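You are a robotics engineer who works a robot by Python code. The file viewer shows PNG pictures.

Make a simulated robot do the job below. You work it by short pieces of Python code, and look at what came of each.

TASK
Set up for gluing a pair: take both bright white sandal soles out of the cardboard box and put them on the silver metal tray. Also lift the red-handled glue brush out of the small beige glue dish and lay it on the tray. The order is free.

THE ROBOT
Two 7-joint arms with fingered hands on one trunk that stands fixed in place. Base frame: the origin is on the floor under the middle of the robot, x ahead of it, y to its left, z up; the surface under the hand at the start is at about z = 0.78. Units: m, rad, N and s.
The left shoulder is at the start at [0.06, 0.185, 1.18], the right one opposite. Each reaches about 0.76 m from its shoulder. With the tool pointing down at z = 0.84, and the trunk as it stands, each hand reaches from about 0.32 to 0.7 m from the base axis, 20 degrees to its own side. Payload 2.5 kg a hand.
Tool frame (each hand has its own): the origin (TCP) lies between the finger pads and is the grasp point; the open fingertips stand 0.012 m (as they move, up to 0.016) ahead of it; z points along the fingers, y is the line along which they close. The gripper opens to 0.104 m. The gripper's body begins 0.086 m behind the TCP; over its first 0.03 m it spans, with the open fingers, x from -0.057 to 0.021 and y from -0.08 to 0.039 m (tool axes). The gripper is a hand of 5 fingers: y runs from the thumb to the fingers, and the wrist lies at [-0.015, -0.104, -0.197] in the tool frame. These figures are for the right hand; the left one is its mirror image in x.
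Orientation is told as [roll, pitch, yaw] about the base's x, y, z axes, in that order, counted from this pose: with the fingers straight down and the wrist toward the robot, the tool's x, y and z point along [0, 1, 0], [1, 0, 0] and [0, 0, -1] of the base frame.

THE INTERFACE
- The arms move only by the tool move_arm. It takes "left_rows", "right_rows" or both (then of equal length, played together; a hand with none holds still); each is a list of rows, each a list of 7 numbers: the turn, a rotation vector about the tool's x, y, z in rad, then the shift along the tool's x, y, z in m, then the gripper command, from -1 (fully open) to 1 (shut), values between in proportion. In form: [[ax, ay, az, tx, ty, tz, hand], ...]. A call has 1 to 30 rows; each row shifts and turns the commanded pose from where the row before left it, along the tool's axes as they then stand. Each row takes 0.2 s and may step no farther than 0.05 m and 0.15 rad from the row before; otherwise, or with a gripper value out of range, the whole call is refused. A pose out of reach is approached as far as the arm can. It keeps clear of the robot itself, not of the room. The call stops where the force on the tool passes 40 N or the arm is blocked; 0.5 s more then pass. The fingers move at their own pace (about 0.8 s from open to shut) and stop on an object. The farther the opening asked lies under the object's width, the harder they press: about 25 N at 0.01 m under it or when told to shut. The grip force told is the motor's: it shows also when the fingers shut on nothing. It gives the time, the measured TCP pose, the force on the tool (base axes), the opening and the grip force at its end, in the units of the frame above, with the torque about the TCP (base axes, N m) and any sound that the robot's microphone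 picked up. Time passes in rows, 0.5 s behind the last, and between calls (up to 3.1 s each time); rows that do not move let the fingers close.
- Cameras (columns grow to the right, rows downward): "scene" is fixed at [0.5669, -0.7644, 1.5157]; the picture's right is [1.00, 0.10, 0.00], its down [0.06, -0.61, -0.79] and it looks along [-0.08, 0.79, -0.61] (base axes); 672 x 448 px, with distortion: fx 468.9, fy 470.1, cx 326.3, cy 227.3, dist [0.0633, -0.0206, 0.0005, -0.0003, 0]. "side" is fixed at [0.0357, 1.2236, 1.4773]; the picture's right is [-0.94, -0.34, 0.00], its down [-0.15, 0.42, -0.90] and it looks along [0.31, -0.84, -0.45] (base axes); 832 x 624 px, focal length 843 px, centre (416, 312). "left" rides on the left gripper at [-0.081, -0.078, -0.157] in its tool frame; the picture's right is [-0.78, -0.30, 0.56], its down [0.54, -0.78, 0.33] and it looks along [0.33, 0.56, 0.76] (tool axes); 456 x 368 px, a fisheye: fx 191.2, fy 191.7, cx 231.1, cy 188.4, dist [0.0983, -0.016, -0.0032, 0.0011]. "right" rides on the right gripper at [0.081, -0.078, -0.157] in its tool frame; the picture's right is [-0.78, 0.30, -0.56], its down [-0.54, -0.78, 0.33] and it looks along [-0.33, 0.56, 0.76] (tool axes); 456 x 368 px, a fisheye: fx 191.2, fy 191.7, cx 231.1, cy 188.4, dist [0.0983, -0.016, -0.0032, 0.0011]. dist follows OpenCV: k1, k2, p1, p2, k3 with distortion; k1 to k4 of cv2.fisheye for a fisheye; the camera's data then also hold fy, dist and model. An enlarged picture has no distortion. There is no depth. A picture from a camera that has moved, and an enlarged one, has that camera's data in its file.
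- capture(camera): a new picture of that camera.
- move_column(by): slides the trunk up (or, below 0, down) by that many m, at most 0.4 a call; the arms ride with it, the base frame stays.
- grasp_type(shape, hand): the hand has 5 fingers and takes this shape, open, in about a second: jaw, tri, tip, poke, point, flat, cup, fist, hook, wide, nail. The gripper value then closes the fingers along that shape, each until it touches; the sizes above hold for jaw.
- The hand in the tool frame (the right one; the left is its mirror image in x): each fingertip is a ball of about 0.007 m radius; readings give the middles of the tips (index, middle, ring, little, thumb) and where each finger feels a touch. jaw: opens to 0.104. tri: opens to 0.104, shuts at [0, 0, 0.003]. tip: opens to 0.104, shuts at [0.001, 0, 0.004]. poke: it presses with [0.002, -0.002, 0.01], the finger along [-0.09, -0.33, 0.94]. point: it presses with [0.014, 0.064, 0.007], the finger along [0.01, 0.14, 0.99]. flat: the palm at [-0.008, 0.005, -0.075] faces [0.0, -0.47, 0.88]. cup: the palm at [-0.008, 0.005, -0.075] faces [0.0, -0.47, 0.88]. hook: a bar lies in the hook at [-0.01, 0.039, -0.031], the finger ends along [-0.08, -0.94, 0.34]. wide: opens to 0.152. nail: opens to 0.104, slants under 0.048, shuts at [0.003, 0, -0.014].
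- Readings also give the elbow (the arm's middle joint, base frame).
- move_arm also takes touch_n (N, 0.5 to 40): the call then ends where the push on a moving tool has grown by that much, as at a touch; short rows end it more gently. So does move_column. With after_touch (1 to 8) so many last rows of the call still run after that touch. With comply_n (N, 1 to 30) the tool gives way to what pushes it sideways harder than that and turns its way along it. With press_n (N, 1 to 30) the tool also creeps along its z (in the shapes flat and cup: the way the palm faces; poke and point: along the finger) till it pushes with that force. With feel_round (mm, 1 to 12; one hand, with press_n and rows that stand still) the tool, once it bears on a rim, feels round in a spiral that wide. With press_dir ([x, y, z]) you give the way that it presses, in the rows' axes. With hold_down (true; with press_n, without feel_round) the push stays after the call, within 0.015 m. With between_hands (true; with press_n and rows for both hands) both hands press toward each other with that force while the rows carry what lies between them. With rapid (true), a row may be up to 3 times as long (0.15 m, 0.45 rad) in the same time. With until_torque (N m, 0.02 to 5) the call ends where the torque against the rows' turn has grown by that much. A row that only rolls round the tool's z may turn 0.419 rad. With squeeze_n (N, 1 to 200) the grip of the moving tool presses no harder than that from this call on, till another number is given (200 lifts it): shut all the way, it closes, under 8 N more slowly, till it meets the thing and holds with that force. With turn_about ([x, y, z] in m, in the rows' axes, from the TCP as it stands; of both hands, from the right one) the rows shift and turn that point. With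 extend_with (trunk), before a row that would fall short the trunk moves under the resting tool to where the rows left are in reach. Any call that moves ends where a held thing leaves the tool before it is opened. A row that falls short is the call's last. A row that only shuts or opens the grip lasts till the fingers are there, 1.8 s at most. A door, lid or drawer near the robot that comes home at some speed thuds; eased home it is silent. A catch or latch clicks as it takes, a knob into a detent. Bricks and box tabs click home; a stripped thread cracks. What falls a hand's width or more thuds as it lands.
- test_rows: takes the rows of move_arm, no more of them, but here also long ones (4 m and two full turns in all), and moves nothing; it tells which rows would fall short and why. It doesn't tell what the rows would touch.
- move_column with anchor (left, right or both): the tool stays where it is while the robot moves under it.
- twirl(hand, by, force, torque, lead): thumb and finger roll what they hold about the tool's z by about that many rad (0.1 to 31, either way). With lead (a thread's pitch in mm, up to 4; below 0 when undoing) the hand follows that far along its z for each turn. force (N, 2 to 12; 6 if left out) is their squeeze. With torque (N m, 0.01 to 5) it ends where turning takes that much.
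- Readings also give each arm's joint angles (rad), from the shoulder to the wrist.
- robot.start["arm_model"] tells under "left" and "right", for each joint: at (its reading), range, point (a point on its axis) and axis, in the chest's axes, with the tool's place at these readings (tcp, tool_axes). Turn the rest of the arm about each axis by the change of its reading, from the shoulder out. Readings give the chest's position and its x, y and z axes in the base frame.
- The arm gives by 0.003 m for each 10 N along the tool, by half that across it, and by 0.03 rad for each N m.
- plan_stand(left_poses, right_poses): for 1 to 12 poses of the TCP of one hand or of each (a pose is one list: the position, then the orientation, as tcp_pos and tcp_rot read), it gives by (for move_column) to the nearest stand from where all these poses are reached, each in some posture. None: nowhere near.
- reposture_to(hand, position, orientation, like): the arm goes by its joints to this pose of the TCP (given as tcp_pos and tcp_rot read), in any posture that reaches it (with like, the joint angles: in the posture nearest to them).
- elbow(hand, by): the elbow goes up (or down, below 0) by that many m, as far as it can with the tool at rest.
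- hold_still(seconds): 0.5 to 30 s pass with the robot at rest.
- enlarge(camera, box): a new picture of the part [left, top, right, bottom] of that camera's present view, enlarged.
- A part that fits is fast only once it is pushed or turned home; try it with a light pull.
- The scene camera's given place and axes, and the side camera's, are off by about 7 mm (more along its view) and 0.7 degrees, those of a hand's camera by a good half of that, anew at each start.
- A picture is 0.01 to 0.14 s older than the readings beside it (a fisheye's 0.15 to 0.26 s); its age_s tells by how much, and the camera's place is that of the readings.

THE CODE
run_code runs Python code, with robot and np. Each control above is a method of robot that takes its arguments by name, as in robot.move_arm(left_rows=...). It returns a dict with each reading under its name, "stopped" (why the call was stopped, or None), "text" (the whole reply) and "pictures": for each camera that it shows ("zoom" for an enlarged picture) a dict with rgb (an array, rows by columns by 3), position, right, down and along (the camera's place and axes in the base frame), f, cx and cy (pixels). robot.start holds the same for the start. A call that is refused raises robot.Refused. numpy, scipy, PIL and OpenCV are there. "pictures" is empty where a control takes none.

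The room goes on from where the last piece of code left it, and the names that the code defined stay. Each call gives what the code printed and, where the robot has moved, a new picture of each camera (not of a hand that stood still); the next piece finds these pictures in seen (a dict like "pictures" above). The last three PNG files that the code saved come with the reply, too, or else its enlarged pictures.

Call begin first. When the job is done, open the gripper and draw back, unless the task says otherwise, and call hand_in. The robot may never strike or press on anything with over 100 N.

Request:
begin()

```text
The code runs in /workdir/runs/start0.
clock: 0.0
left_tcp_pos: [0.3775, 0.3022, 1.1613]
left_tcp_rot: [0.001, -0.001, 0.001]
left_force: [-0.2, 0.3, -1.3]
left_moment: [0.0, 0.02, 0.0]
left_opening: 0.1037
left_gripper_force: 0.0
left_shape: jaw
left_fingertips: [[-0.0055, 0.0579, 0.0033], [0.0115, 0.0591, 0.0037], [0.0283, 0.0599, 0.0009], [0.0433, 0.0575, -0.0191], [-0.0002, -0.0582, 0.0023]]
left_joint angles: [0.23, 1.899, 0.297, 2.056, 1.778, -1.314, 0.572]
left_elbow: [0.0574, 0.4395, 1.273]
right_tcp_pos: [0.5256, -0.0748, 1.0834]
right_tcp_rot: [-0.002, -0.001, -0.002]
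right_force: [-1.0, 0.1, 0.2]
right_moment: [-0.02, 0.05, 0.0]
right_opening: 0.1038
right_gripper_force: 0.1
right_shape: jaw
right_fingertips: [[0.0062, 0.0577, 0.0028], [-0.0121, 0.0592, 0.0037], [-0.0278, 0.0583, -0.0006], [-0.0426, 0.057, -0.019], [0.0006, -0.0591, 0.0023]]
right_joint angles: [1.573, 0.518, -1.208, 1.662, -2.117, 1.623, -2.117]
right_elbow: [0.3059, -0.3011, 1.1869]
trunk travel left (down, up): [-0.575, 0.365]
chest position: [-0.0, 0.0004, 1.1801]
chest axes: [[1.0, -0.0002, 0.0], [0.0002, 1.0, 0.0], [0.0, 0.0, 1.0]]
at 0 s; pictures: scene, right, left, side
```

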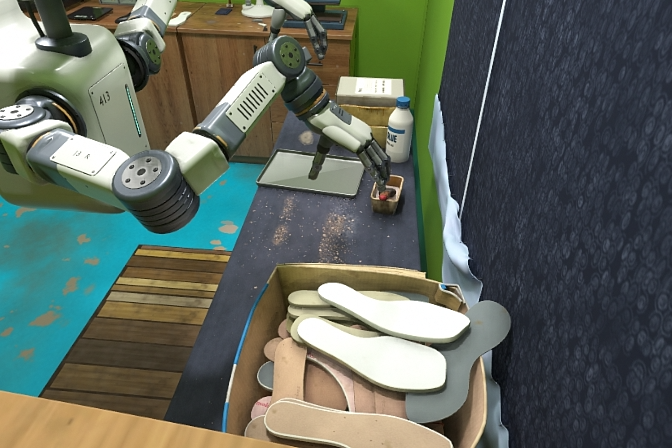

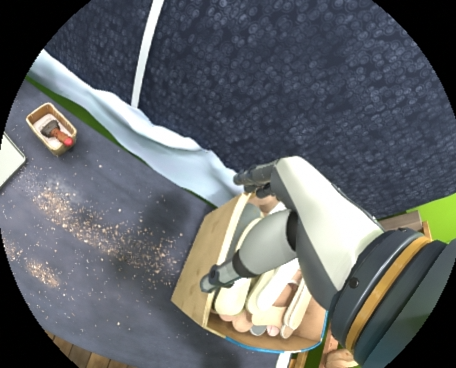

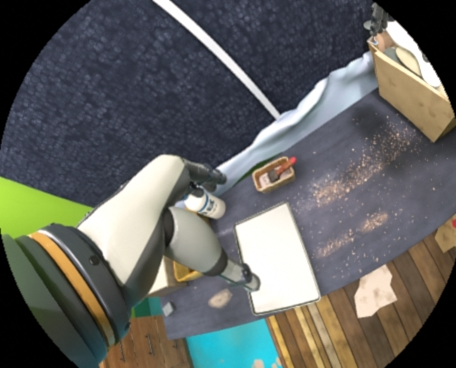

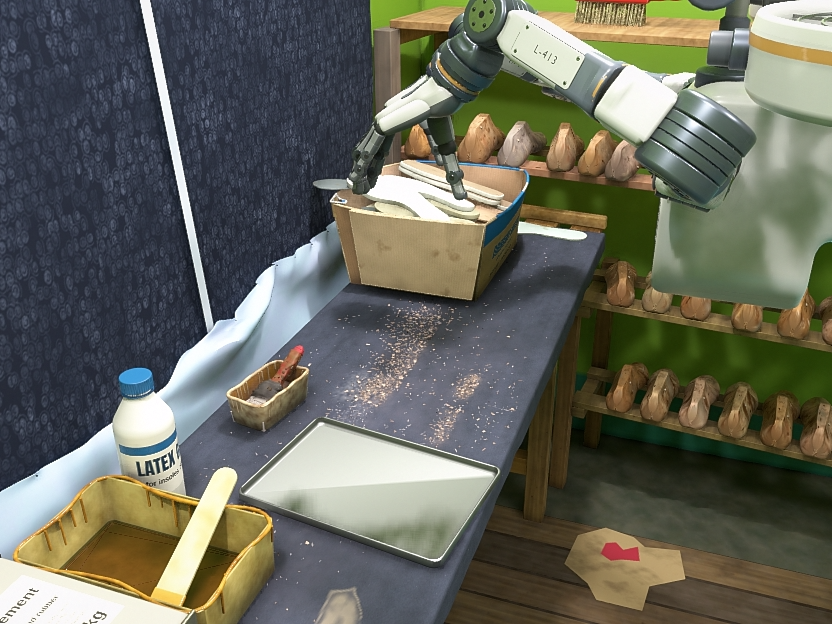

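```python
import numpy as np, cv2
from PIL import Image
print(robot.start.keys())
for k,v in robot.start['pictures'].items():
    print(k,{a:(b if a!='rgb' else b.shape) for a,b in v.items()})
print(robot.start['arm_model'])
z1=robot.enlarge(camera='scene',box=[220,240,520,448])
z2=robot.enlarge(camera='side',box=[300,120,560,315])
z3=robot.enlarge(camera='side',box=[210,325,340,440])
print(z1['text'])
print({a:(b if a!='rgb' else b.shape) for a,b in z1['pictures']['zoom'].items()})
```

```text
dict_keys(['stopped', 'text', 'clock', 'left_tcp_pos', 'left_tcp_rot', 'left_force', 'left_moment', 'left_opening', 'left_gripper_force', 'left_shape', 'left_fingertips', 'left_joint angles', 'left_elbow', 'right_tcp_pos', 'right_tcp_rot', 'right_force', 'right_moment', 'right_opening', 'right_gripper_force', 'right_shape', 'right_fingertips', 'right_joint angles', 'right_elbow', 'trunk travel left (down, up)', 'chest position', 'chest axes', 'pictures', 'arm_model'])
scene {'position': array([ 0.5669, -0.7644,  1.5157]), 'right': array([0.9951, 0.0994, 0.    ]), 'down': array([ 0.0608, -0.6093, -0.7906]), 'along': array([-0.0786,  0.7867, -0.6123]), 'f': 468.9, 'cx': 326.3, 'cy': 227.3, 'fy': 470.1, 'dist': array([ 0.0633, -0.0206,  0.0005, -0.0003,  0.    ]), 'model': 'radial', 'age_s': 0.043, 'rgb': (448, 672, 3)}
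right {'position': array([0.4473, 0.0072, 1.24  ]), 'right': array([ 0.2967, -0.7758,  0.557 ]), 'down': array([-0.7771, -0.535 , -0.3313]), 'along': array([ 0.555 , -0.3345, -0.7616]), 'f': 191.2, 'cx': 231.1, 'cy': 188.4, 'fy': 191.7, 'dist': array([ 0.0983, -0.016 , -0.0032,  0.0011]), 'model': 'fisheye', 'age_s': 0.196, 'rgb': (368, 456, 3)}
left {'position': array([0.2994, 0.2226, 1.3189]), 'right': array([-0.297 , -0.7753, -0.5573]), 'down': array([-0.7771,  0.5355, -0.3309]), 'along': array([ 0.555 ,  0.3347, -0.7615]), 'f': 191.2, 'cx': 231.1, 'cy': 188.4, 'fy': 191.7, 'dist': array([ 0.0983, -0.016 , -0.0032,  0.0011]), 'model': 'fisheye', 'age_s': 0.207, 'rgb': (368, 456, 3)}
side {'position': array([0.0357, 1.2236, 1.4773]), 'right': array([-0.9397, -0.342 ,  0.    ]), 'down': array([-0.1526,  0.4193, -0.895 ]), 'along': array([ 0.3061, -0.841 , -0.4462]), 'f': 843.1, 'cx': 416.0, 'cy': 312.0, 'age_s': 0.034, 'rgb': (624, 832, 3)}
{'left': {'at': [0.23108, 1.89874, 0.29618, 2.0553, 1.77797, -1.31388, 0.57282], 'range': [[-1.15192, 2.96706], [-0.40143, 2.56563], [-2.56563, 2.56563], [0.03491, 2.51327], [-2.86234, 2.86234], [-2.00713, 2.00713], [-3.00197, 3.00197]], 'point': [[0.06, 0.1262, 0.0], [0.06, 0.185, 0.0], [0.054, 0.2617, 0.0254], [0.0574, 0.4387, 0.0944], [0.131, 0.411, 0.1283], [0.2728, 0.3183, 0.1788], [0.3059, 0.3183, 0.1349]], 'axis': [[0.0, -1.0, 0.0], [0.9734, 0.0, 0.2291], [0.0738, -0.9467, -0.3135], [0.4916, 0.308, -0.8145], [-0.8022, 0.5242, -0.2859], [-0.4328, -0.8403, -0.3265], [-0.6017, -0.0004, 0.7987]], 'slides': [False, False, False, False, False, False, False], 'tcp': [0.3772, 0.3034, -0.0184], 'tool_axes': [[-0.0001, 1.0, 0.0004], [1.0, 0.0001, -0.0001], [-0.0001, 0.0004, -1.0]]}, 'right': {'at': [1.57167, 0.51854, -1.20724, 1.6612, -2.11726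, 1.62351, -2.11761], 'range': [[-1.15192, 2.96706], [-0.40143, 2.56563], [-2.56563, 2.56563], [0.03491, 2.51327], [-2.86234, 2.86234], [-2.00713, 2.00713], [-3.00197, 3.00197]], 'point': [[0.06, -0.1262, 0.0], [0.06, -0.185, 0.0], [0.1304, -0.2252, 0.0001], [0.3038, -0.3026, 0.0073], [0.3537, -0.24, 0.0375], [0.4214, -0.0892, 0.1002], [0.4545, -0.0892, 0.0562]], 'axis': [[0.0, -1.0, 0.0], [0.0009, 0.0, -1.0], [0.8685, -0.4957, 0.0008], [-0.1771, -0.3089, 0.9345], [0.3826, 0.8532, 0.3545], [-0.6827, 0.5196, -0.5138], [0.6016, 0.0004, -0.7988]], 'slides': [False, False, False, False, False, False, False], 'tcp': [0.5257, -0.0741, -0.0971], 'tool_axes': [[-0.0006, 1.0, 0.0001], [1.0, 0.0006, -0.0003], [-0.0003, 0.0001, -1.0]]}}
2.19 times; it has an f, cx and cy of its own
{'position': array([ 0.5669, -0.7644,  1.5157]), 'right': array([0.9951, 0.0994, 0.    ]), 'down': array([ 0.0608, -0.6093, -0.7906]), 'along': array([-0.0786,  0.7867, -0.6123]), 'f': 1026.9, 'cx': 241.9, 'cy': -27.5, 'age_s': 0.043, 'rgb': (448, 672, 3)}
at 0 s; pictures: 002_zoom.png, 003_zoom.png, 004_zoom.png
```

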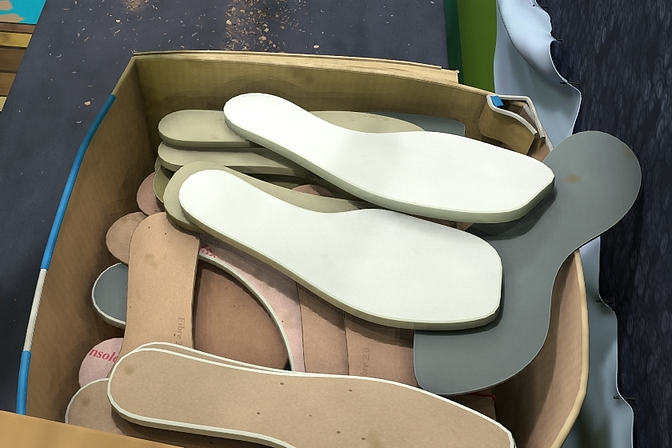

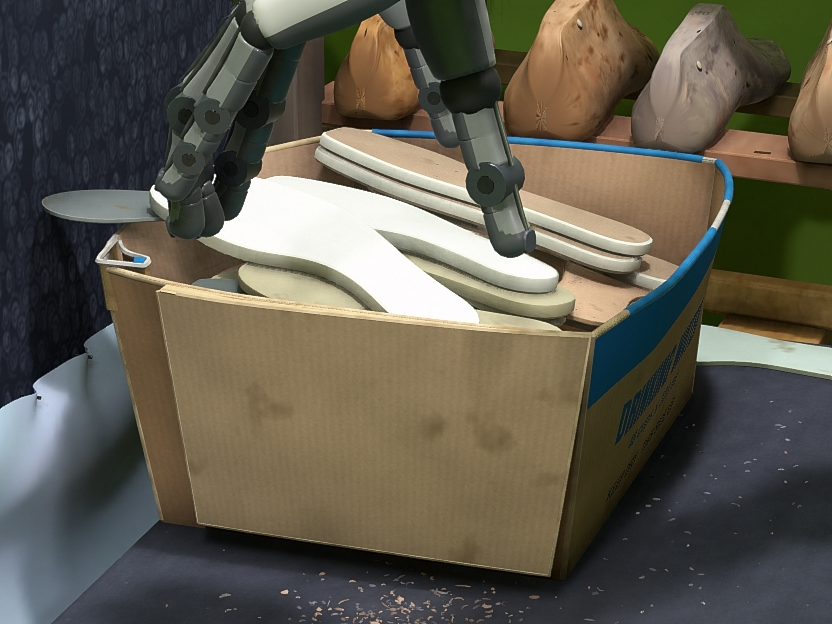

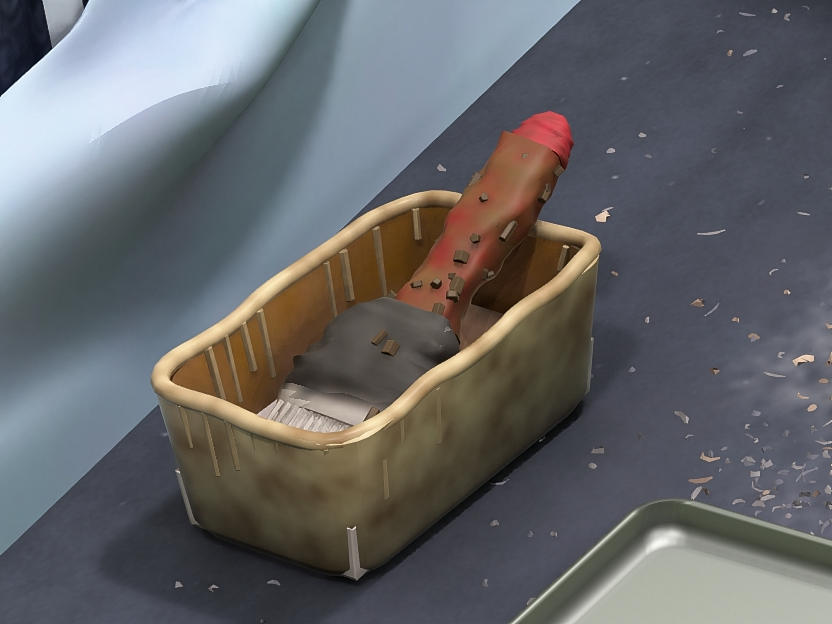

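```python
from scipy.spatial.transform import Rotation as Rot
np.set_printoptions(precision=4,suppress=True)
def ray(c,u,v):
    fy=c.get('fy',c['f']); K=np.array([[c['f'],0,c['cx']],[0,fy,c['cy']],[0,0,1.]])
    m=c.get('model')
    if m=='fisheye':
        xd=(u-c['cx'])/c['f']; yd=(v-c['cy'])/fy; rd=np.hypot(xd,yd); k=c['dist']; th=rd
        for _ in range(30):
            f=th*(1+k[0]*th**2+k[1]*th**4+k[2]*th**6+k[3]*th**8)-rd
            df=1+3*k[0]*th**2+5*k[1]*th**4+7*k[2]*th**6+9*k[3]*th**8
            th-=f/df
        d=np.array([np.sin(th)*xd/max(rd,1e-9),np.sin(th)*yd/max(rd,1e-9),np.cos(th)])
    elif m=='radial':
        p=cv2.undistortPoints(np.array([[[u,v]]],float),K,np.array(c['dist']))[0,0]; d=np.array([p[0],p[1],1])
    else: d=np.array([(u-c['cx'])/c['f'],(v-c['cy'])/fy,1])
    D=d[0]*np.array(c['right'])+d[1]*np.array(c['down'])+d[2]*np.array(c['along'])
    return np.array(c['position']),D/np.linalg.norm(D)
def proj(c,P):
    P=np.array(P,float)-c['position']; x,y,z=P@c['right'],P@c['down'],P@c['along']
    fy=c.get('fy',c['f']); m=c.get('model')
    if m=='fisheye':
        r=np.hypot(x,y); th=np.arctan2(r,z); k=c['dist']; rd=th*(1+k[0]*th**2+k[1]*th**4+k[2]*th**6+k[3]*th**8)
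        a,b=rd*x/r,rd*y/r
    else:
        a,b=x/z,y/z
        if m=='radial':
            k=c['dist']; r2=a*a+b*b; s=1+k[0]*r2+k[1]*r2*r2
            a,b=a*s+2*k[2]*a*b+k[3]*(r2+2*a*a), b*s+k[2]*(r2+2*b*b)+2*k[3]*a*b
    return np.array([c['cx']+c['f']*a,c['cy']+fy*b])
def onz(c,u,v,z):
    o,d=ray(c,u,v); return o+d*(z-o[2])/d[2]
def tri(*obs):
    A=np.zeros((3,3));b=np.zeros(3);rs=[]
    for c,u,v in obs:
        o,d=ray(c,u,v);M=np.eye(3)-np.outer(d,d);A+=M;b+=M@o;rs.append((o,M))
    p=np.linalg.solve(A,b)
    return p,np.array([np.linalg.norm(M@(p-o)) for o,M in rs])
P0=robot.start['pictures']
Z1,Z2,Z3=[z['pictures']['zoom'] for z in (z1,z2,z3)]
Z4=robot.enlarge(camera='scene',box=[355,165,420,220])['pictures']['zoom']
Z5=robot.enlarge(camera='left',box=[215,140,335,240])['pictures']['zoom']
Z6=robot.enlarge(camera='right',box=[150,170,330,360])['pictures']['zoom']
print('tray corners side',[onz(P0['side'],u,v,0.79) for u,v in [(322,418),(500,468),(440,566),(240,496)]])
print('tray corners scene',[onz(P0['scene'],u,v,0.79) for u,v in [(356,196),(257,182),(276,150),(366,161)]])
print('tray corners left',[onz(P0['left'],u,v,0.79) for u,v in [(288,201),(321,298),(254,316),(235,225)]])
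print(tri((P0['side'],322,418),(P0['scene'],356,196),(P0['left'],288,201)))
print(tri((P0['side'],500,468),(P0['scene'],257,182),(P0['left'],321,298)))
print(tri((P0['side'],440,566),(P0['scene'],276,150),(P0['left'],254,316)))
print(tri((P0['side'],240,496),(P0['scene'],366,161),(P0['left'],235,225)))
```

```text
tray corners side [array([0.5175, 0.3008, 0.79  ]), array([0.2427, 0.3277, 0.79  ]), array([0.2598, 0.5281, 0.79  ]), array([0.5381, 0.4971, 0.79  ])]
tray corners scene [array([0.5414, 0.3164, 0.79  ]), array([0.254 , 0.3597, 0.79  ]), array([0.2736, 0.553 , 0.79  ]), array([0.5625, 0.5117, 0.79  ])]
tray corners left [array([0.5282, 0.2974, 0.79  ]), array([0.2496, 0.3327, 0.79  ]), array([0.2663, 0.5306, 0.79  ]), array([0.5518, 0.4893, 0.79  ])]
(array([0.5295, 0.2996, 0.7925]), array([0.0116, 0.0143, 0.0033]))
(array([0.2502, 0.3358, 0.7987]), array([0.0097, 0.011 , 0.0048]))
(array([0.2675, 0.5322, 0.7952]), array([0.009 , 0.0114, 0.0041]))
(array([0.5523, 0.4928, 0.7907]), array([0.0119, 0.0135, 0.0034]))
at 0 s; pictures: 005_zoom.png, 006_zoom.png, 007_zoom.png
```

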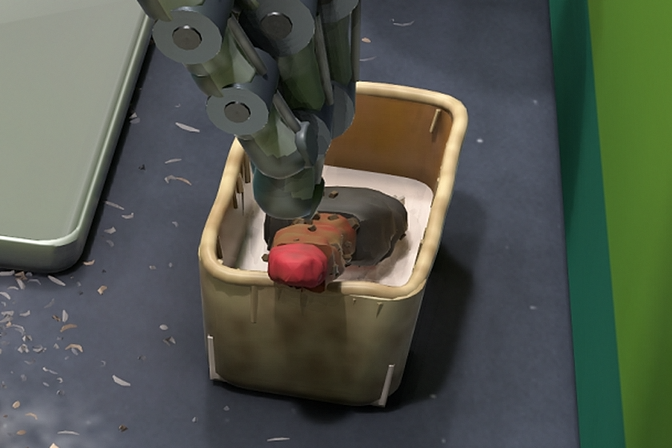

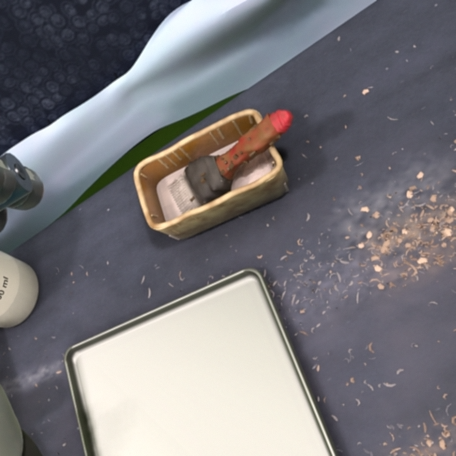

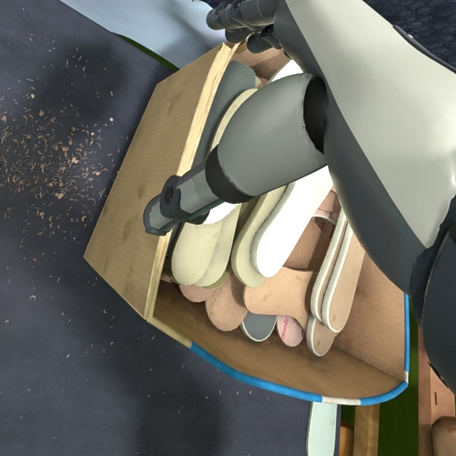

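```python
print('B heel',tri((Z1,182,190),(Z2,555,272),(Z6,262,273)))
print('A heel',tri((Z1,226,104),(Z6,203,220)))
print('A toe',tri((Z1,553,172),(Z2,152,190)))
print('box corner near-left top',tri((Z1,135,55),(Z2,592,335),(Z6,150,320)))
print('box corner bottom',tri((Z2,562,578),(Z6,83,257)))
print('brush tip',tri((Z3,548,122),(Z4,297,262),(Z5,284,119)))
print('dish corner',tri((Z3,590,238),(Z4,210,268),(Z5,280,170)))
print('dish corner',tri((Z3,160,378),(Z4,460,105),(Z5,138,168)))
R0=np.array([[0,1,0],[1,0,0],[0,0,-1.]]).T
def RR(rpy): return Rot.from_euler('xyz',rpy).as_matrix()@R0
def RPY(R): return Rot.from_matrix(R@R0.T).as_euler('xyz')
S=robot.start
for h in ('left','right'):
    R=RR(S[h+'_tcp_rot']);p=np.array(S[h+'_tcp_pos'])
    for t in S[h+'_fingertips']:
        w=p+R@np.array(t); print(h,w,proj(P0['scene'],w),proj(P0['side'],w),proj(Z2,w))
for yaw in (0,0.8,1.3,1.57,2.0,-1.57):
    print(yaw,'R sole',robot.plan_stand(right_poses=[[0.6,-0.22,0.95,0,0,yaw]])['text'])
    print(yaw,'R tray',robot.plan_stand(right_poses=[[0.38,0.42,0.80,0,0,yaw]])['text'])
for yaw in (0,-0.8,-1.3,-1.57,-2.0):
    print(yaw,'L sole',robot.plan_stand(left_poses=[[0.6,-0.22,0.95,0,0,yaw]])['text'])
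    print(yaw,'L tray',robot.plan_stand(left_poses=[[0.38,0.42,0.80,0,0,yaw]])['text'])
```

```text
B heel (array([ 0.4691, -0.28  ,  0.9335]), array([0.0058, 0.005 , 0.0015]))
A heel (array([ 0.4933, -0.1931,  0.9385]), array([0.0039, 0.0039]))
A toe (array([ 0.7299, -0.2645,  0.9629]), array([0.0065, 0.0065]))
box corner near-left top (array([ 0.4118, -0.159 ,  0.9472]), array([0.008 , 0.0074, 0.0056]))
box corner bottom (array([ 0.4215, -0.1518,  0.7903]), array([0.0039, 0.0039]))
brush tip (array([0.601 , 0.2173, 0.8513]), array([0.0077, 0.0107, 0.0031]))
dish corner (array([0.5757, 0.2417, 0.8314]), array([0.0067, 0.0099, 0.0032]))
dish corner (array([0.6552, 0.3436, 0.8312]), array([0.0103, 0.0122, 0.002 ]))
left [0.4354 0.2968 1.1581] [315.0253  61.9093] [368.6667 179.6801] [219.7345 190.9796]
left [0.4366 0.3138 1.1577] [316.4208  59.567 ] [362.3675 183.8767] [199.5772 204.4086]
left [0.4374 0.3306 1.1605] [317.5818  55.8788] [356.1883 185.6213] [179.8039 209.9911]
left [0.4349 0.3455 1.1805] [317.1629  44.7448] [352.4408 173.2281] [167.8122 170.3331]
left [0.3193 0.3019 1.1589] [264.6342  58.848 ] [456.9006 190.4047] [502.081 225.298]
right [ 0.5833 -0.0687  1.0806] [375.694 181.582] [373.2281 152.7216] [234.331  104.7128]
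right [ 0.5848 -0.087   1.0798] [376.3407 187.8137] [376.552  150.3562] [244.9675  97.1436]
right [ 0.5838 -0.1027  1.0841] [375.7983 190.7151] [380.4585 145.6124] [257.4682  81.9637]
right [ 0.5825 -0.1175  1.1025] [375.5524 186.1161] [384.1908 133.0844] [269.4115  41.8744]
right [ 0.4665 -0.0741  1.081 ] [308.332  179.4789] [439.4753 158.3141] [446.3203 122.6089]
0 R sole by: 0.0
0 R tray by: None
0.8 R sole by: 0.0
0.8 R tray by: None
1.3 R sole by: None
1.3 R tray by: None
1.57 R sole by: None
1.57 R tray by: None
2.0 R sole by: None
2.0 R tray by: None
-1.57 R sole by: None
-1.57 R tray by: None
0 L sole by: None
0 L tray by: 0.0
-0.8 L sole by: None
-0.8 L tray by: -0.1
-1.3 L sole by: None
-1.3 L tray by: -0.2
-1.57 L sole by: None
-1.57 L tray by: -0.2
-2.0 L sole by: None
-2.0 L tray by: -0.2
at 0 s; pictures: scene, side
```

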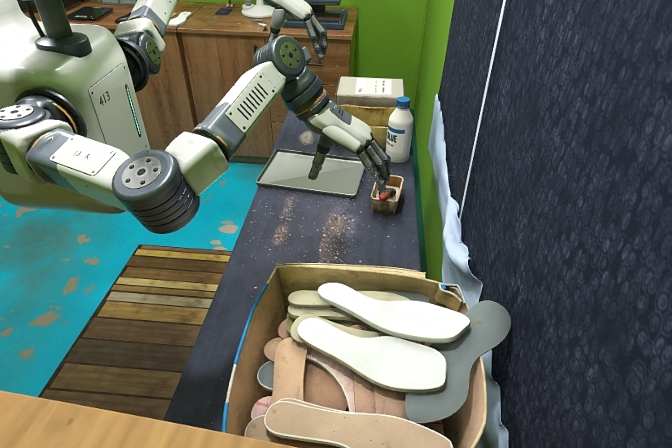

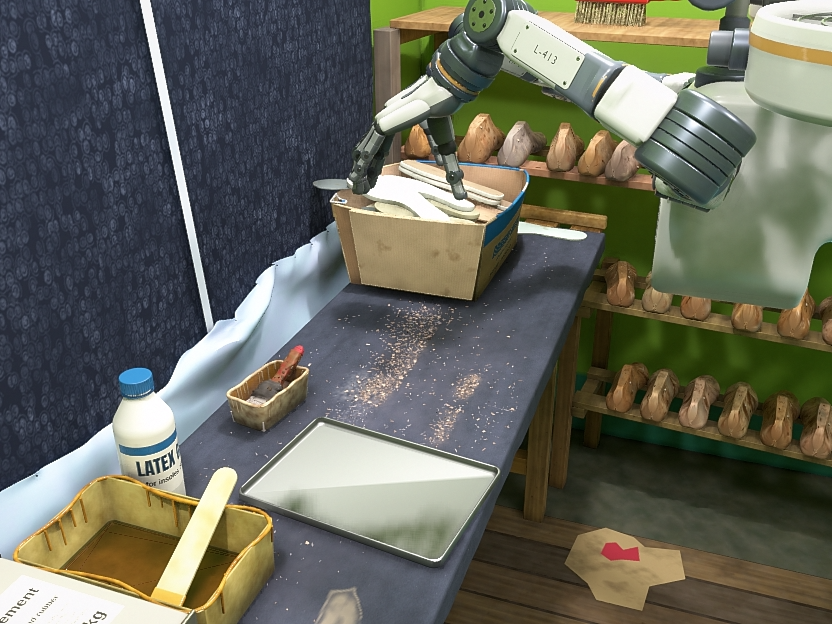

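```python
ST={'r':robot.start}
GR={'left':-1.,'right':-1.}
def upd(r):
    if 'left_tcp_pos' in r or 'right_tcp_pos' in r:
        d=dict(ST['r']); d.update(r); ST['r']=d
    return r
def pose(h):
    r=ST['r']; return np.array(r[h+'_tcp_pos']),RR(r[h+'_tcp_rot'])
def mkrows(p0,R0_,p1,R1,g,step=0.03,rstep=0.1,n=None):
    rv=Rot.from_matrix(R0_.T@R1).as_rotvec(); d=np.array(p1)-p0
    if n is None: n=max(1,int(np.ceil(max(np.linalg.norm(d)/step,np.linalg.norm(rv)/rstep))))
    rows=[];R=R0_.copy()
    for i in range(n):
        rows.append([*(rv/n),*(R.T@d/n),g]); R=R@Rot.from_rotvec(rv/n).as_matrix()
    return [[float(x) for x in r] for r in rows]
def show(r,h):
    print(h,'stop:',r.get('stopped'),'| pos',r[h+'_tcp_pos'],'rot',r[h+'_tcp_rot'],'F',r[h+'_force'],'M',r[h+'_moment'],'open',r[h+'_opening'],'gf',r[h+'_gripper_force'],'elbow',r[h+'_elbow'],'t',r['clock'])
def path(h,wps,g=None,step=0.03,rstep=0.1):
    p,R=pose(h); rows=[]
    if g is None: g=GR[h]
    for p1,R1 in wps:
        R1=R if R1 is None else (RR(R1) if np.shape(R1)==(3,) else R1)
        p1=p if p1 is None else np.array(p1,float)
        rows+=mkrows(p,R,p1,R1,g,step,rstep); p,R=p1,R1
    return rows
def test(h,wps,**k):
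    rows=path(h,wps,step=0.5,rstep=1.0); return robot.test_rows(**{h+'_rows':rows})['text']
def go(h,wps,g=None,step=0.03,rstep=0.1,verbose=False,**kw):
    if g is not None: GR[h]=g
    rows=path(h,wps,GR[h],step,rstep)
    for i in range(0,len(rows),30):
        r=upd(robot.move_arm(**{h+'_rows':rows[i:i+30]},**kw))
        if r['stopped']: break
    show(r,h)
    if verbose: print(r['text'])
    return r
AM=robot.start['arm_model']
def FK(h,q,chestz=1.18):
    m=AM[h]; T=np.eye(4); pts=[]
    for i in range(7):
        pts.append((T@np.r_[m['point'][i],1])[:3]+[0,0,chestz])
        R=Rot.from_rotvec(np.array(m['axis'][i])/np.linalg.norm(m['axis'][i])*(q[i]-m['at'][i])).as_matrix()
        A=np.eye(4);A[:3,:3]=R;A[:3,3]=m['point'][i]-R@m['point'][i]; T=T@A
    return (T@np.r_[m['tcp'],1])[:3]+[0,0,chestz],T[:3,:3]@np.array(m['tool_axes']).T,pts
def ori(yaw,tilt=0.,roll=0.):
    # yaw about base z; tilt about tool y; roll about tool x
    return RR([0,0,yaw])@Rot.from_rotvec([0,tilt,0]).as_matrix()@Rot.from_rotvec([roll,0,0]).as_matrix()
print(ori(1.27,-0.4))
for t in (0,-0.15,-0.3,-0.45):
    R=ori(1.27,t)
    print(t,robot.plan_stand(right_poses=[[0.6,-0.225,0.945,*RPY(R)],[0.6,-0.225,1.03,*RPY(R)],[0.575,-0.31,0.94,*RPY(R)]])['text'])
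print(test('right',[([0.47,-0.12,1.10],ori(0.5,-0.1)),([0.46,-0.20,1.10],ori(0.8,-0.2))]))
```

```text
[[-0.8797  0.2963  0.3719]
 [ 0.2729  0.9551 -0.1154]
 [-0.3894  0.     -0.9211]]
0 by: None
-0.15 by: None
-0.3 by: 0.0
-0.45 by: 0.0
right hand would fall short: row 2 (row 2: joint 7 at its end (1 is at the shoulder); short by 0.024 m and 0.087 rad; another posture of the arm reaches the last pose; with extend_with the robot looks for a place from which the rows are in reach)
right fingertips at the last pose, as now bent (base frame): [[0.497, -0.154, 1.095], [0.51, -0.165, 1.098], [0.521, -0.176, 1.105], [0.528, -0.185, 1.127], [0.42, -0.242, 1.097]]
at 0 s; pictures: scene, side
```

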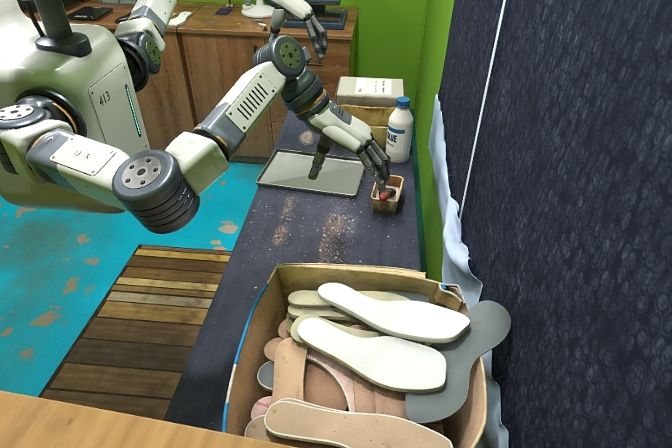

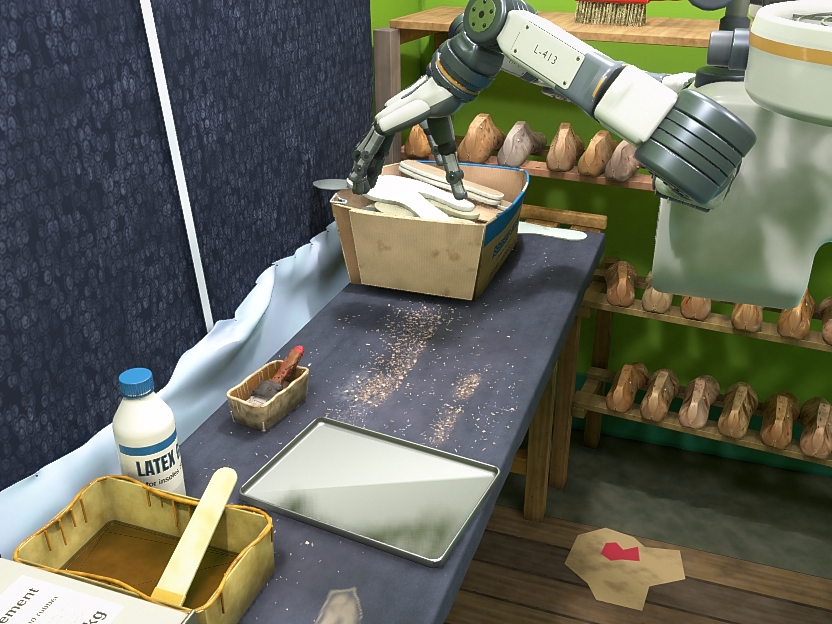

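```python
from scipy.optimize import least_squares
def IK(h,p,R,q0,chestz=1.18,w=0.01):
    lo,hi=np.array(AM[h]['range']).T; mid=(lo+hi)/2
    def f(q):
        pp,Rq,_=FK(h,q,chestz)
        return np.r_[(pp-p)*10,Rot.from_matrix(R.T@Rq).as_rotvec()*2,w*((q-mid)/(hi-lo)*2)**3]
    s=least_squares(f,np.clip(q0,lo+1e-3,hi-1e-3),bounds=(lo,hi),max_nfev=60)
    return s.x,np.linalg.norm(s.fun[:6]),np.min(np.minimum(s.x-lo,hi-s.x))
def IKall(h,p,R,chestz=1.18,n=14):
    lo,hi=np.array(AM[h]['range']).T; rng=np.random.default_rng(0); out=[]
    for i in range(n):
        q,e,m=IK(h,np.array(p),R,rng.uniform(lo,hi),chestz,0.03)
        if e<0.01 and not any(np.abs(q-o[0]).max()<0.3 for o in out): out.append((q,e,m))
    for q,e,m in out: print('  ',q.round(2),'margin %.2f'%m,'elbow',FK(h,q,chestz)[2][3].round(2))
    return out
for nm,p,R in [('A',[0.59,-0.22,0.945],ori(1.27,-0.3)),('B',[0.57,-0.31,0.94],ori(1.27,-0.3)),('view',[0.5,-0.2,1.08],ori(1.27,-0.3)),('table',[0.44,0.0,0.79],ori(1.57,-0.2)),('table',[0.44,0.0,0.79],ori(1.0,-0.2))]:
    for cz in (1.18,1.05):
        print(nm,cz); IKall('right',p,R,cz)
```

```text
A 1.18
   [ 1.47  0.79 -1.55  1.08 -1.14  0.94  1.89] margin 1.02 elbow [ 0.26 -0.36  1.16]
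   [ 1.66 -0.24  1.91  1.08 -1.1  -1.47 -2.3 ] margin 0.16 elbow [ 0.33 -0.14  1.2 ]
   [ 1.15  0.71 -0.91  1.08  1.56 -1.19 -1.19] margin 0.82 elbow [ 0.26 -0.35  1.1 ]
A 1.05
   [ 1.71  0.76 -1.46  1.03 -1.18  1.22  2.02] margin 0.79 elbow [ 0.27 -0.36  1.08]
   [ 1.97 -0.2   2.01  1.03 -1.39 -1.54 -2.13] margin 0.20 elbow [ 0.31 -0.15  1.15]
   [-1.03  2.49  0.81  1.03 -0.46  0.97  1.76] margin 0.08 elbow [ 0.26 -0.34  1.15]
   [ 1.54  0.72 -1.12  1.03  1.73 -1.35 -1.09] margin 0.66 elbow [ 0.27 -0.35  1.05]
B 1.18
   [ 1.33  0.91 -1.3   0.97 -1.16  1.12  1.67] margin 0.89 elbow [ 0.24 -0.39  1.14]
   [ 1.56 -0.02  1.76  0.97 -0.99 -1.62 -2.35] margin 0.39 elbow [ 0.33 -0.2   1.17]
   [-1.15  2.54  0.18  0.97  0.38  0.88  1.02] margin 0.00 elbow [ 0.27 -0.33  1.25]
   [-1.15  2.57  0.13  0.97 -2.69 -0.9  -2.15] margin 0.00 elbow [ 0.28 -0.33  1.25]
   [ 1.12  0.84 -0.84  0.97  1.67 -1.27 -1.43] margin 0.74 elbow [ 0.24 -0.38  1.11]
B 1.05
   [ 1.7   0.89 -1.44  0.92 -1.11  1.34  1.79] margin 0.67 elbow [ 0.24 -0.38  1.08]
   [ 1.93  0.02  1.92  0.92 -1.38 -1.65 -2.23] margin 0.35 elbow [ 0.32 -0.21  1.14]
   [-0.98  2.38  0.64  0.92 -0.3   1.11  1.51] margin 0.17 elbow [ 0.24 -0.36  1.15]
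   [ 1.54  0.86 -1.11  0.92  1.81 -1.44 -1.31] margin 0.57 elbow [ 0.25 -0.38  1.05]
view 1.18
   [ 2.4  -0.29  2.4   1.63 -1.69 -1.34 -2.41] margin 0.11 elbow [ 0.25 -0.12  1.36]
   [-0.68  2.27  0.63  1.63 -0.64  0.77  2.02] margin 0.29 elbow [ 0.19 -0.38  1.31]
   [ 1.73  1.06 -1.45  1.63 -1.26  1.15  2.34] margin 0.66 elbow [ 0.21 -0.41  1.21]
   [ 1.51  1.03 -1.15  1.63  1.76 -1.27 -0.77] margin 0.74 elbow [ 0.22 -0.41  1.18]
view 1.05
   [ 2.1   0.88 -1.54  1.33 -1.08  1.41  2.33] margin 0.60 elbow [ 0.22 -0.38  1.14]
   [ 2.51 -0.29  2.24  1.33 -1.79 -1.61 -2.08] margin 0.11 elbow [ 0.22 -0.12  1.26]
   [-0.62  2.35  0.89  1.33 -0.63  1.17  2.12] margin 0.21 elbow [ 0.19 -0.37  1.21]
   [ 1.94  0.87 -1.28  1.33  1.92 -1.51 -0.77] margin 0.50 elbow [ 0.23 -0.38  1.12]
table 1.18
   [ 1.33  0.5  -1.96  1.51 -1.47  0.42  2.37] margin 0.61 elbow [ 0.3  -0.3   1.12]
   [ 0.8   0.49 -1.16  1.51 -1.91  0.91  2.28] margin 0.72 elbow [ 0.24 -0.3   1.01]
   [ 1.69  0.22 -2.57  1.51 -2.61 -0.14 -2.33] margin 0.00 elbow [ 0.33 -0.23  1.19]
   [ 0.68  0.44 -0.99  1.51  1.14 -1.02 -0.91] margin 0.84 elbow [ 0.23 -0.28  0.99]
table 1.05
   [ 1.7   0.58 -1.97  1.75 -1.32  0.57  2.51] margin 0.49 elbow [ 0.29 -0.32  1.07]
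   [ 1.13  0.6  -1.22  1.75 -1.74  1.06  2.54] margin 0.46 elbow [ 0.27 -0.32  0.96]
   [ 1.13  0.6  -1.23  1.75  1.4  -1.06 -0.6 ] margin 0.76 elbow [ 0.27 -0.32  0.96]
table 1.18
   [ 0.71  0.49 -1.2   1.72  0.58 -0.95  0.09] margin 0.79 elbow [ 0.23 -0.3   1.  ]
   [ 0.3   0.17 -0.59  1.72 -2.75  1.2   2.7 ] margin 0.11 elbow [ 0.15 -0.22  0.93]
   [ 1.26  0.5  -1.91  1.72 -2.55  0.66 -2.47] margin 0.31 elbow [ 0.29 -0.3   1.1 ]
table 1.05
   [ 1.41  0.61 -1.62  1.96  0.94 -0.96  0.45] margin 0.55 elbow [ 0.29 -0.32  1.01]
   [ 0.58  0.22 -0.62  1.96 -2.59  1.58  2.93] margin 0.07 elbow [ 0.22 -0.23  0.84]
   [ 1.66  0.57 -1.92  1.96 -2.17  0.78 -2.52] margin 0.48 elbow [ 0.3  -0.31  1.07]
   [ 0.98  0.54 -1.12  1.96  0.81 -1.26  0.18] margin 0.55 elbow [ 0.26 -0.31  0.92]
at 0 s; pictures: none, as the robot has not moved
```

```python
r=go('right',[([0.45,-0.08,1.12],None)])
R=ori(1.27,-0.3); p=np.array([0.46,-0.14,1.12])
q,e,m=IK('right',p,R,[1.51,1.03,-1.15,1.63,1.76,-1.27,-0.77],w=0.03); print(q,e,m)
q0=np.array(r['right_joint angles'])
for s in np.linspace(0,1,9): print(FK('right',q0+(q-q0)*s)[0])
try:
    r=upd(robot.reposture_to(hand='right',position=list(p),orientation=list(RPY(R)),like=list(q))); print(r['text'])
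except robot.Refused as ex: print('refused',ex)
```

```text
right stop: None | pos [0.4485, -0.0804, 1.1204] rot [-0.002, -0.002, -0.002] F [-0.8, 0.6, 0.7] M [0.0, -0.02, -0.01] open 0.1036 gf 0.1 elbow [0.2867, -0.3281, 1.212] t 1.1
[ 1.6867  0.983  -1.2236  1.8269  1.7591 -1.2774 -0.4767] 9.04242312205126e-05 0.6863459651483073
[ 0.4485 -0.0808  1.1191]
[0.3818 0.0114 1.1305]
[0.3277 0.0721 1.2149]
[0.337  0.0803 1.3335]
[0.4159 0.0376 1.4166]
[ 0.5198 -0.0316  1.4123]
[ 0.5826 -0.0936  1.3226]
[ 0.5609 -0.1276  1.2021]
[ 0.46 -0.14  1.12]
clock: 7.1
left_tcp_pos: [0.3775, 0.3023, 1.1614]
left_tcp_rot: [0.001, -0.001, 0.001]
left_force: [0.1, -0.5, -0.2]
left_moment: [-0.03, 0.01, -0.01]
left_opening: 0.1037
left_gripper_force: 0.1
left_shape: jaw
left_fingertips: [[-0.0055, 0.0579, 0.0033], [0.0115, 0.0591, 0.0037], [0.0283, 0.0599, 0.0009], [0.0433, 0.0575, -0.0191], [-0.0002, -0.0582, 0.0023]]
left_joint angles: [0.23, 1.902, 0.298, 2.053, 1.782, -1.312, 0.571]
left_elbow: [0.0567, 0.4391, 1.2751]
right_tcp_pos: [0.4603, -0.1391, 1.1196]
right_tcp_rot: [-0.298, -0.002, 1.27]
right_force: [0.1, 0.0, -0.2]
right_moment: [-0.02, 0.04, 0.01]
right_opening: 0.1036
right_gripper_force: 0.2
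right_shape: jaw
right_fingertips: [[0.0062, 0.0577, 0.0028], [-0.0121, 0.0592, 0.0037], [-0.0278, 0.0583, -0.0006], [-0.0426, 0.057, -0.019], [0.0006, -0.0591, 0.0023]]
right_joint angles: [1.644, 0.974, -1.164, 1.824, 1.742, -1.307, -0.471]
right_elbow: [0.2276, -0.3965, 1.2006]
trunk travel left (down, up): [-0.575, 0.365]
chest position: [-0.0011, -0.0007, 1.1784]
chest axes: [[1.0, 0.0, 0.0001], [0.0, 1.0, 0.0], [-0.0001, 0.0, 1.0]]
at 7 s; pictures: scene, right, side
```

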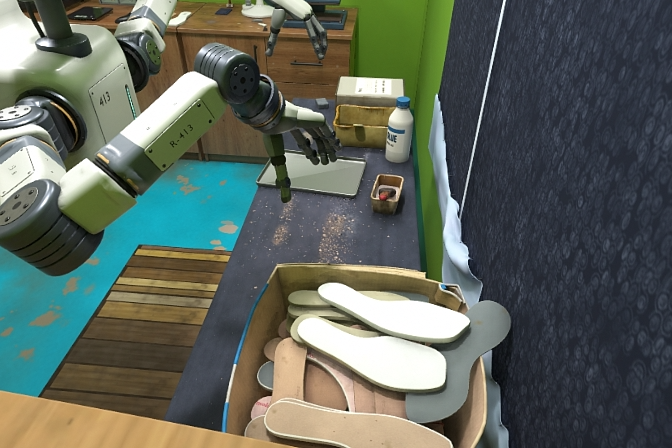

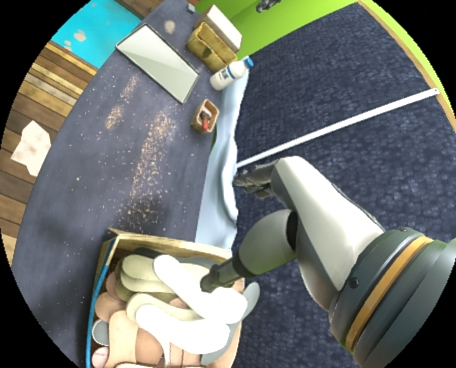

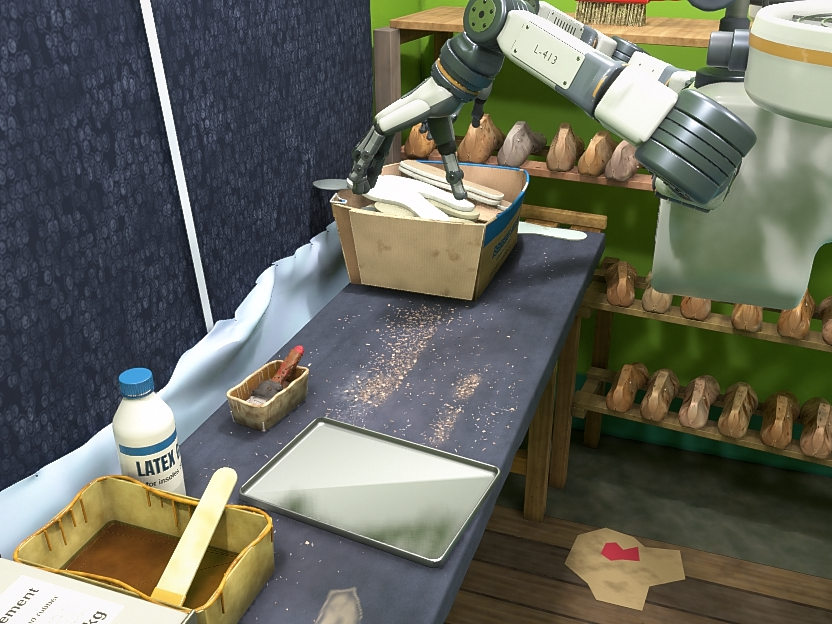

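```python
print('table far corner',onz(P0['side'],604,233,0.78))
# shelf top front edge: side ray vs scene plane
o1,d1=ray(P0['scene'],0,392);o2,d2=ray(P0['scene'],290,446);n=np.cross(d1,d2)
for u,v in [(392,22),(600,36)]:
    o,d=ray(P0['side'],u,v); print('shelf edge',o+d*((o1-o)@n)/(d@n))
V=[]
def snap(h,P,half=90):
    c=robot.capture(camera=h)['pictures'][h]
    u,v=proj(c,P); W,H=c['rgb'].shape[1],c['rgb'].shape[0]
    box=[int(max(0,u-half)),int(max(0,v-half)),int(min(W,u+half)),int(min(H,v+half))]
    z=robot.enlarge(camera=h,box=box)['pictures']['zoom']
    return c,z
V.append(snap('right',[0.6,-0.27,0.95],80))
r=go('right',[([0.52,-0.28,1.09],ori(1.27,-0.15))])
V.append(snap('right',[0.6,-0.27,0.95],90))
r=go('right',[([0.58,-0.33,1.09],ori(1.0,-0.2))])
V.append(snap('right',[0.6,-0.27,0.95],100))
```

```text
table far corner [ 0.249  -0.6172  0.78  ]
shelf edge [ 0.7695 -0.6339  1.2139]
shelf edge [ 0.2953 -0.5867  1.2139]
right stop: None | pos [0.5207, -0.2818, 1.0905] rot [-0.15, -0.001, 1.274] F [0.5, 0.0, 0.3] M [0.02, 0.0, -0.01] open 0.1036 gf 0.0 elbow [0.2334, -0.3926, 1.192] t 8.8
right stop: None | pos [0.5789, -0.3307, 1.0906] rot [-0.205, 0.001, 0.994] F [-0.1, 0.0, 0.2] M [0.0, 0.02, -0.02] open 0.1036 gf 0.2 elbow [0.2534, -0.3718, 1.204] t 9.8
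at 10 s; pictures: scene, right, side, 041_zoom.png, 044_zoom.png, 047_zoom.png
```

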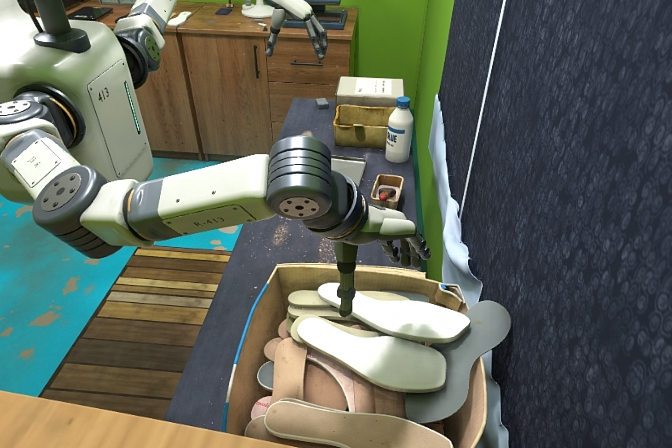

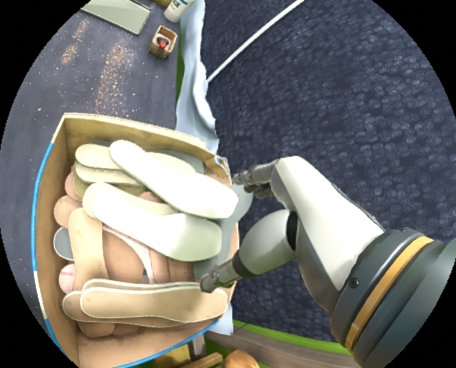

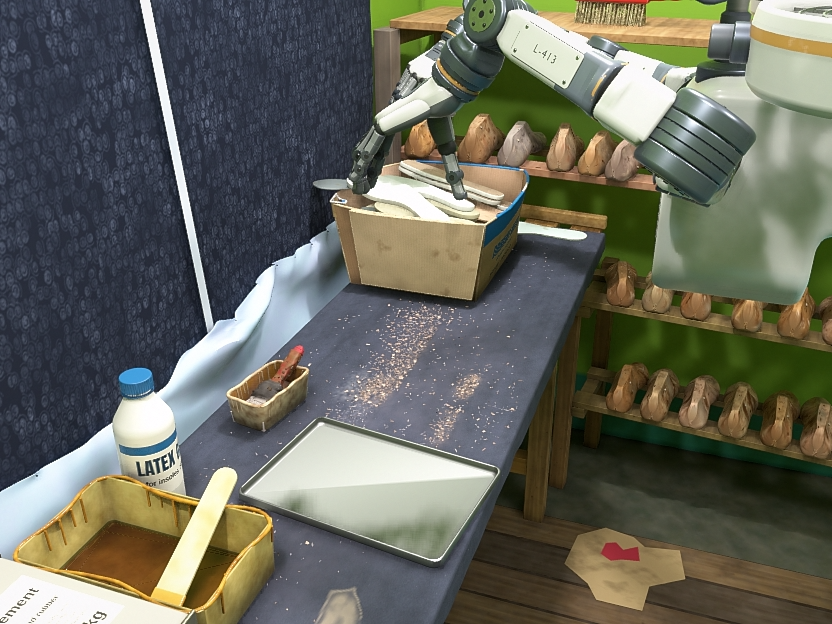

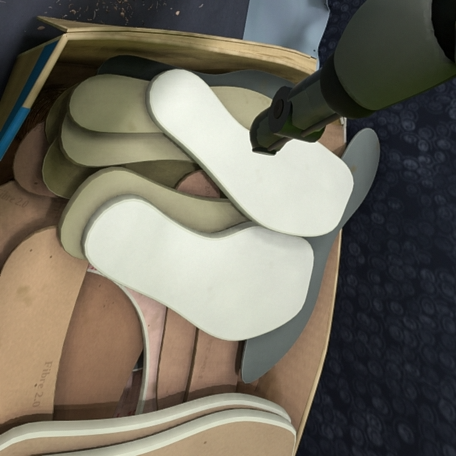

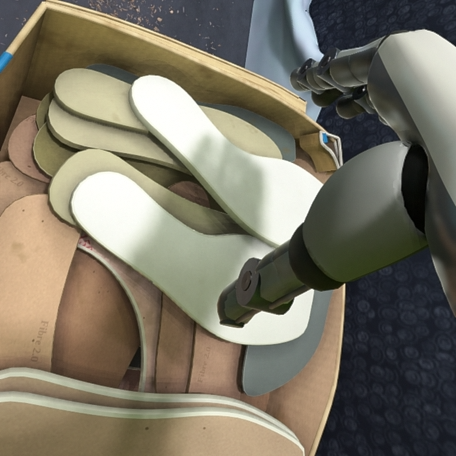

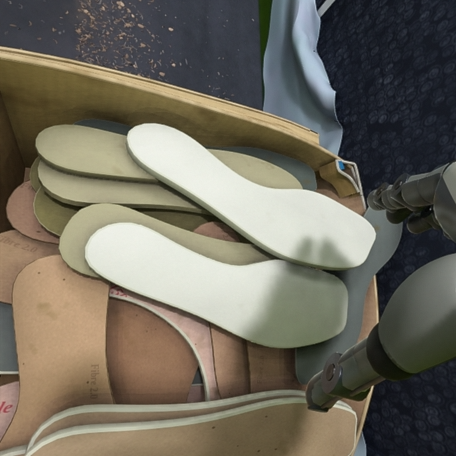

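```python
print(test('right',[([0.63,-0.30,1.10],ori(0.3,-0.1)),([0.60,-0.24,1.10],ori(-0.3,0.0))]))
r=go('right',[([0.62,-0.33,1.10],ori(0.3,-0.1))])
V.append(snap('right',[0.6,-0.27,0.95],95))
r=go('right',[([0.61,-0.26,1.10],ori(-0.3,0.0))])
V.append(snap('right',[0.6,-0.27,0.95],95))
for c,z in V: print(c['position'],z['rgb'].shape,z['f'])
```

```text
every row is in reach
right fingertips at the last pose, as now bent (base frame): [[0.657, -0.25, 1.097], [0.653, -0.267, 1.096], [0.648, -0.283, 1.1], [0.642, -0.297, 1.119], [0.543, -0.221, 1.098]]
right stop: None | pos [0.6202, -0.3279, 1.1004] rot [-0.1, 0.005, 0.296] F [0.1, -0.7, -0.1] M [0.0, -0.01, 0.01] open 0.1036 gf 0.0 elbow [0.2735, -0.3489, 1.2138] t 11.7
right stop: None | pos [0.6091, -0.2602, 1.1009] rot [0.004, -0.005, -0.294] F [0.2, 0.7, 0.4] M [0.02, 0.0, 0.0] open 0.1036 gf 0.1 elbow [0.2766, -0.3437, 1.2142] t 13.6
[ 0.3186 -0.1775  1.246 ] (456, 456, 3) 384.8
[ 0.3981 -0.3247  1.233 ] (456, 456, 3) 389.5
[ 0.4425 -0.335   1.2276] (456, 456, 3) 332.3
[ 0.5176 -0.2586  1.2466] (456, 456, 3) 292.6
[ 0.5573 -0.1596  1.2575] (456, 456, 3) 327.8
at 14 s; pictures: scene, right, side, 052_zoom.png, 055_zoom.png
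```

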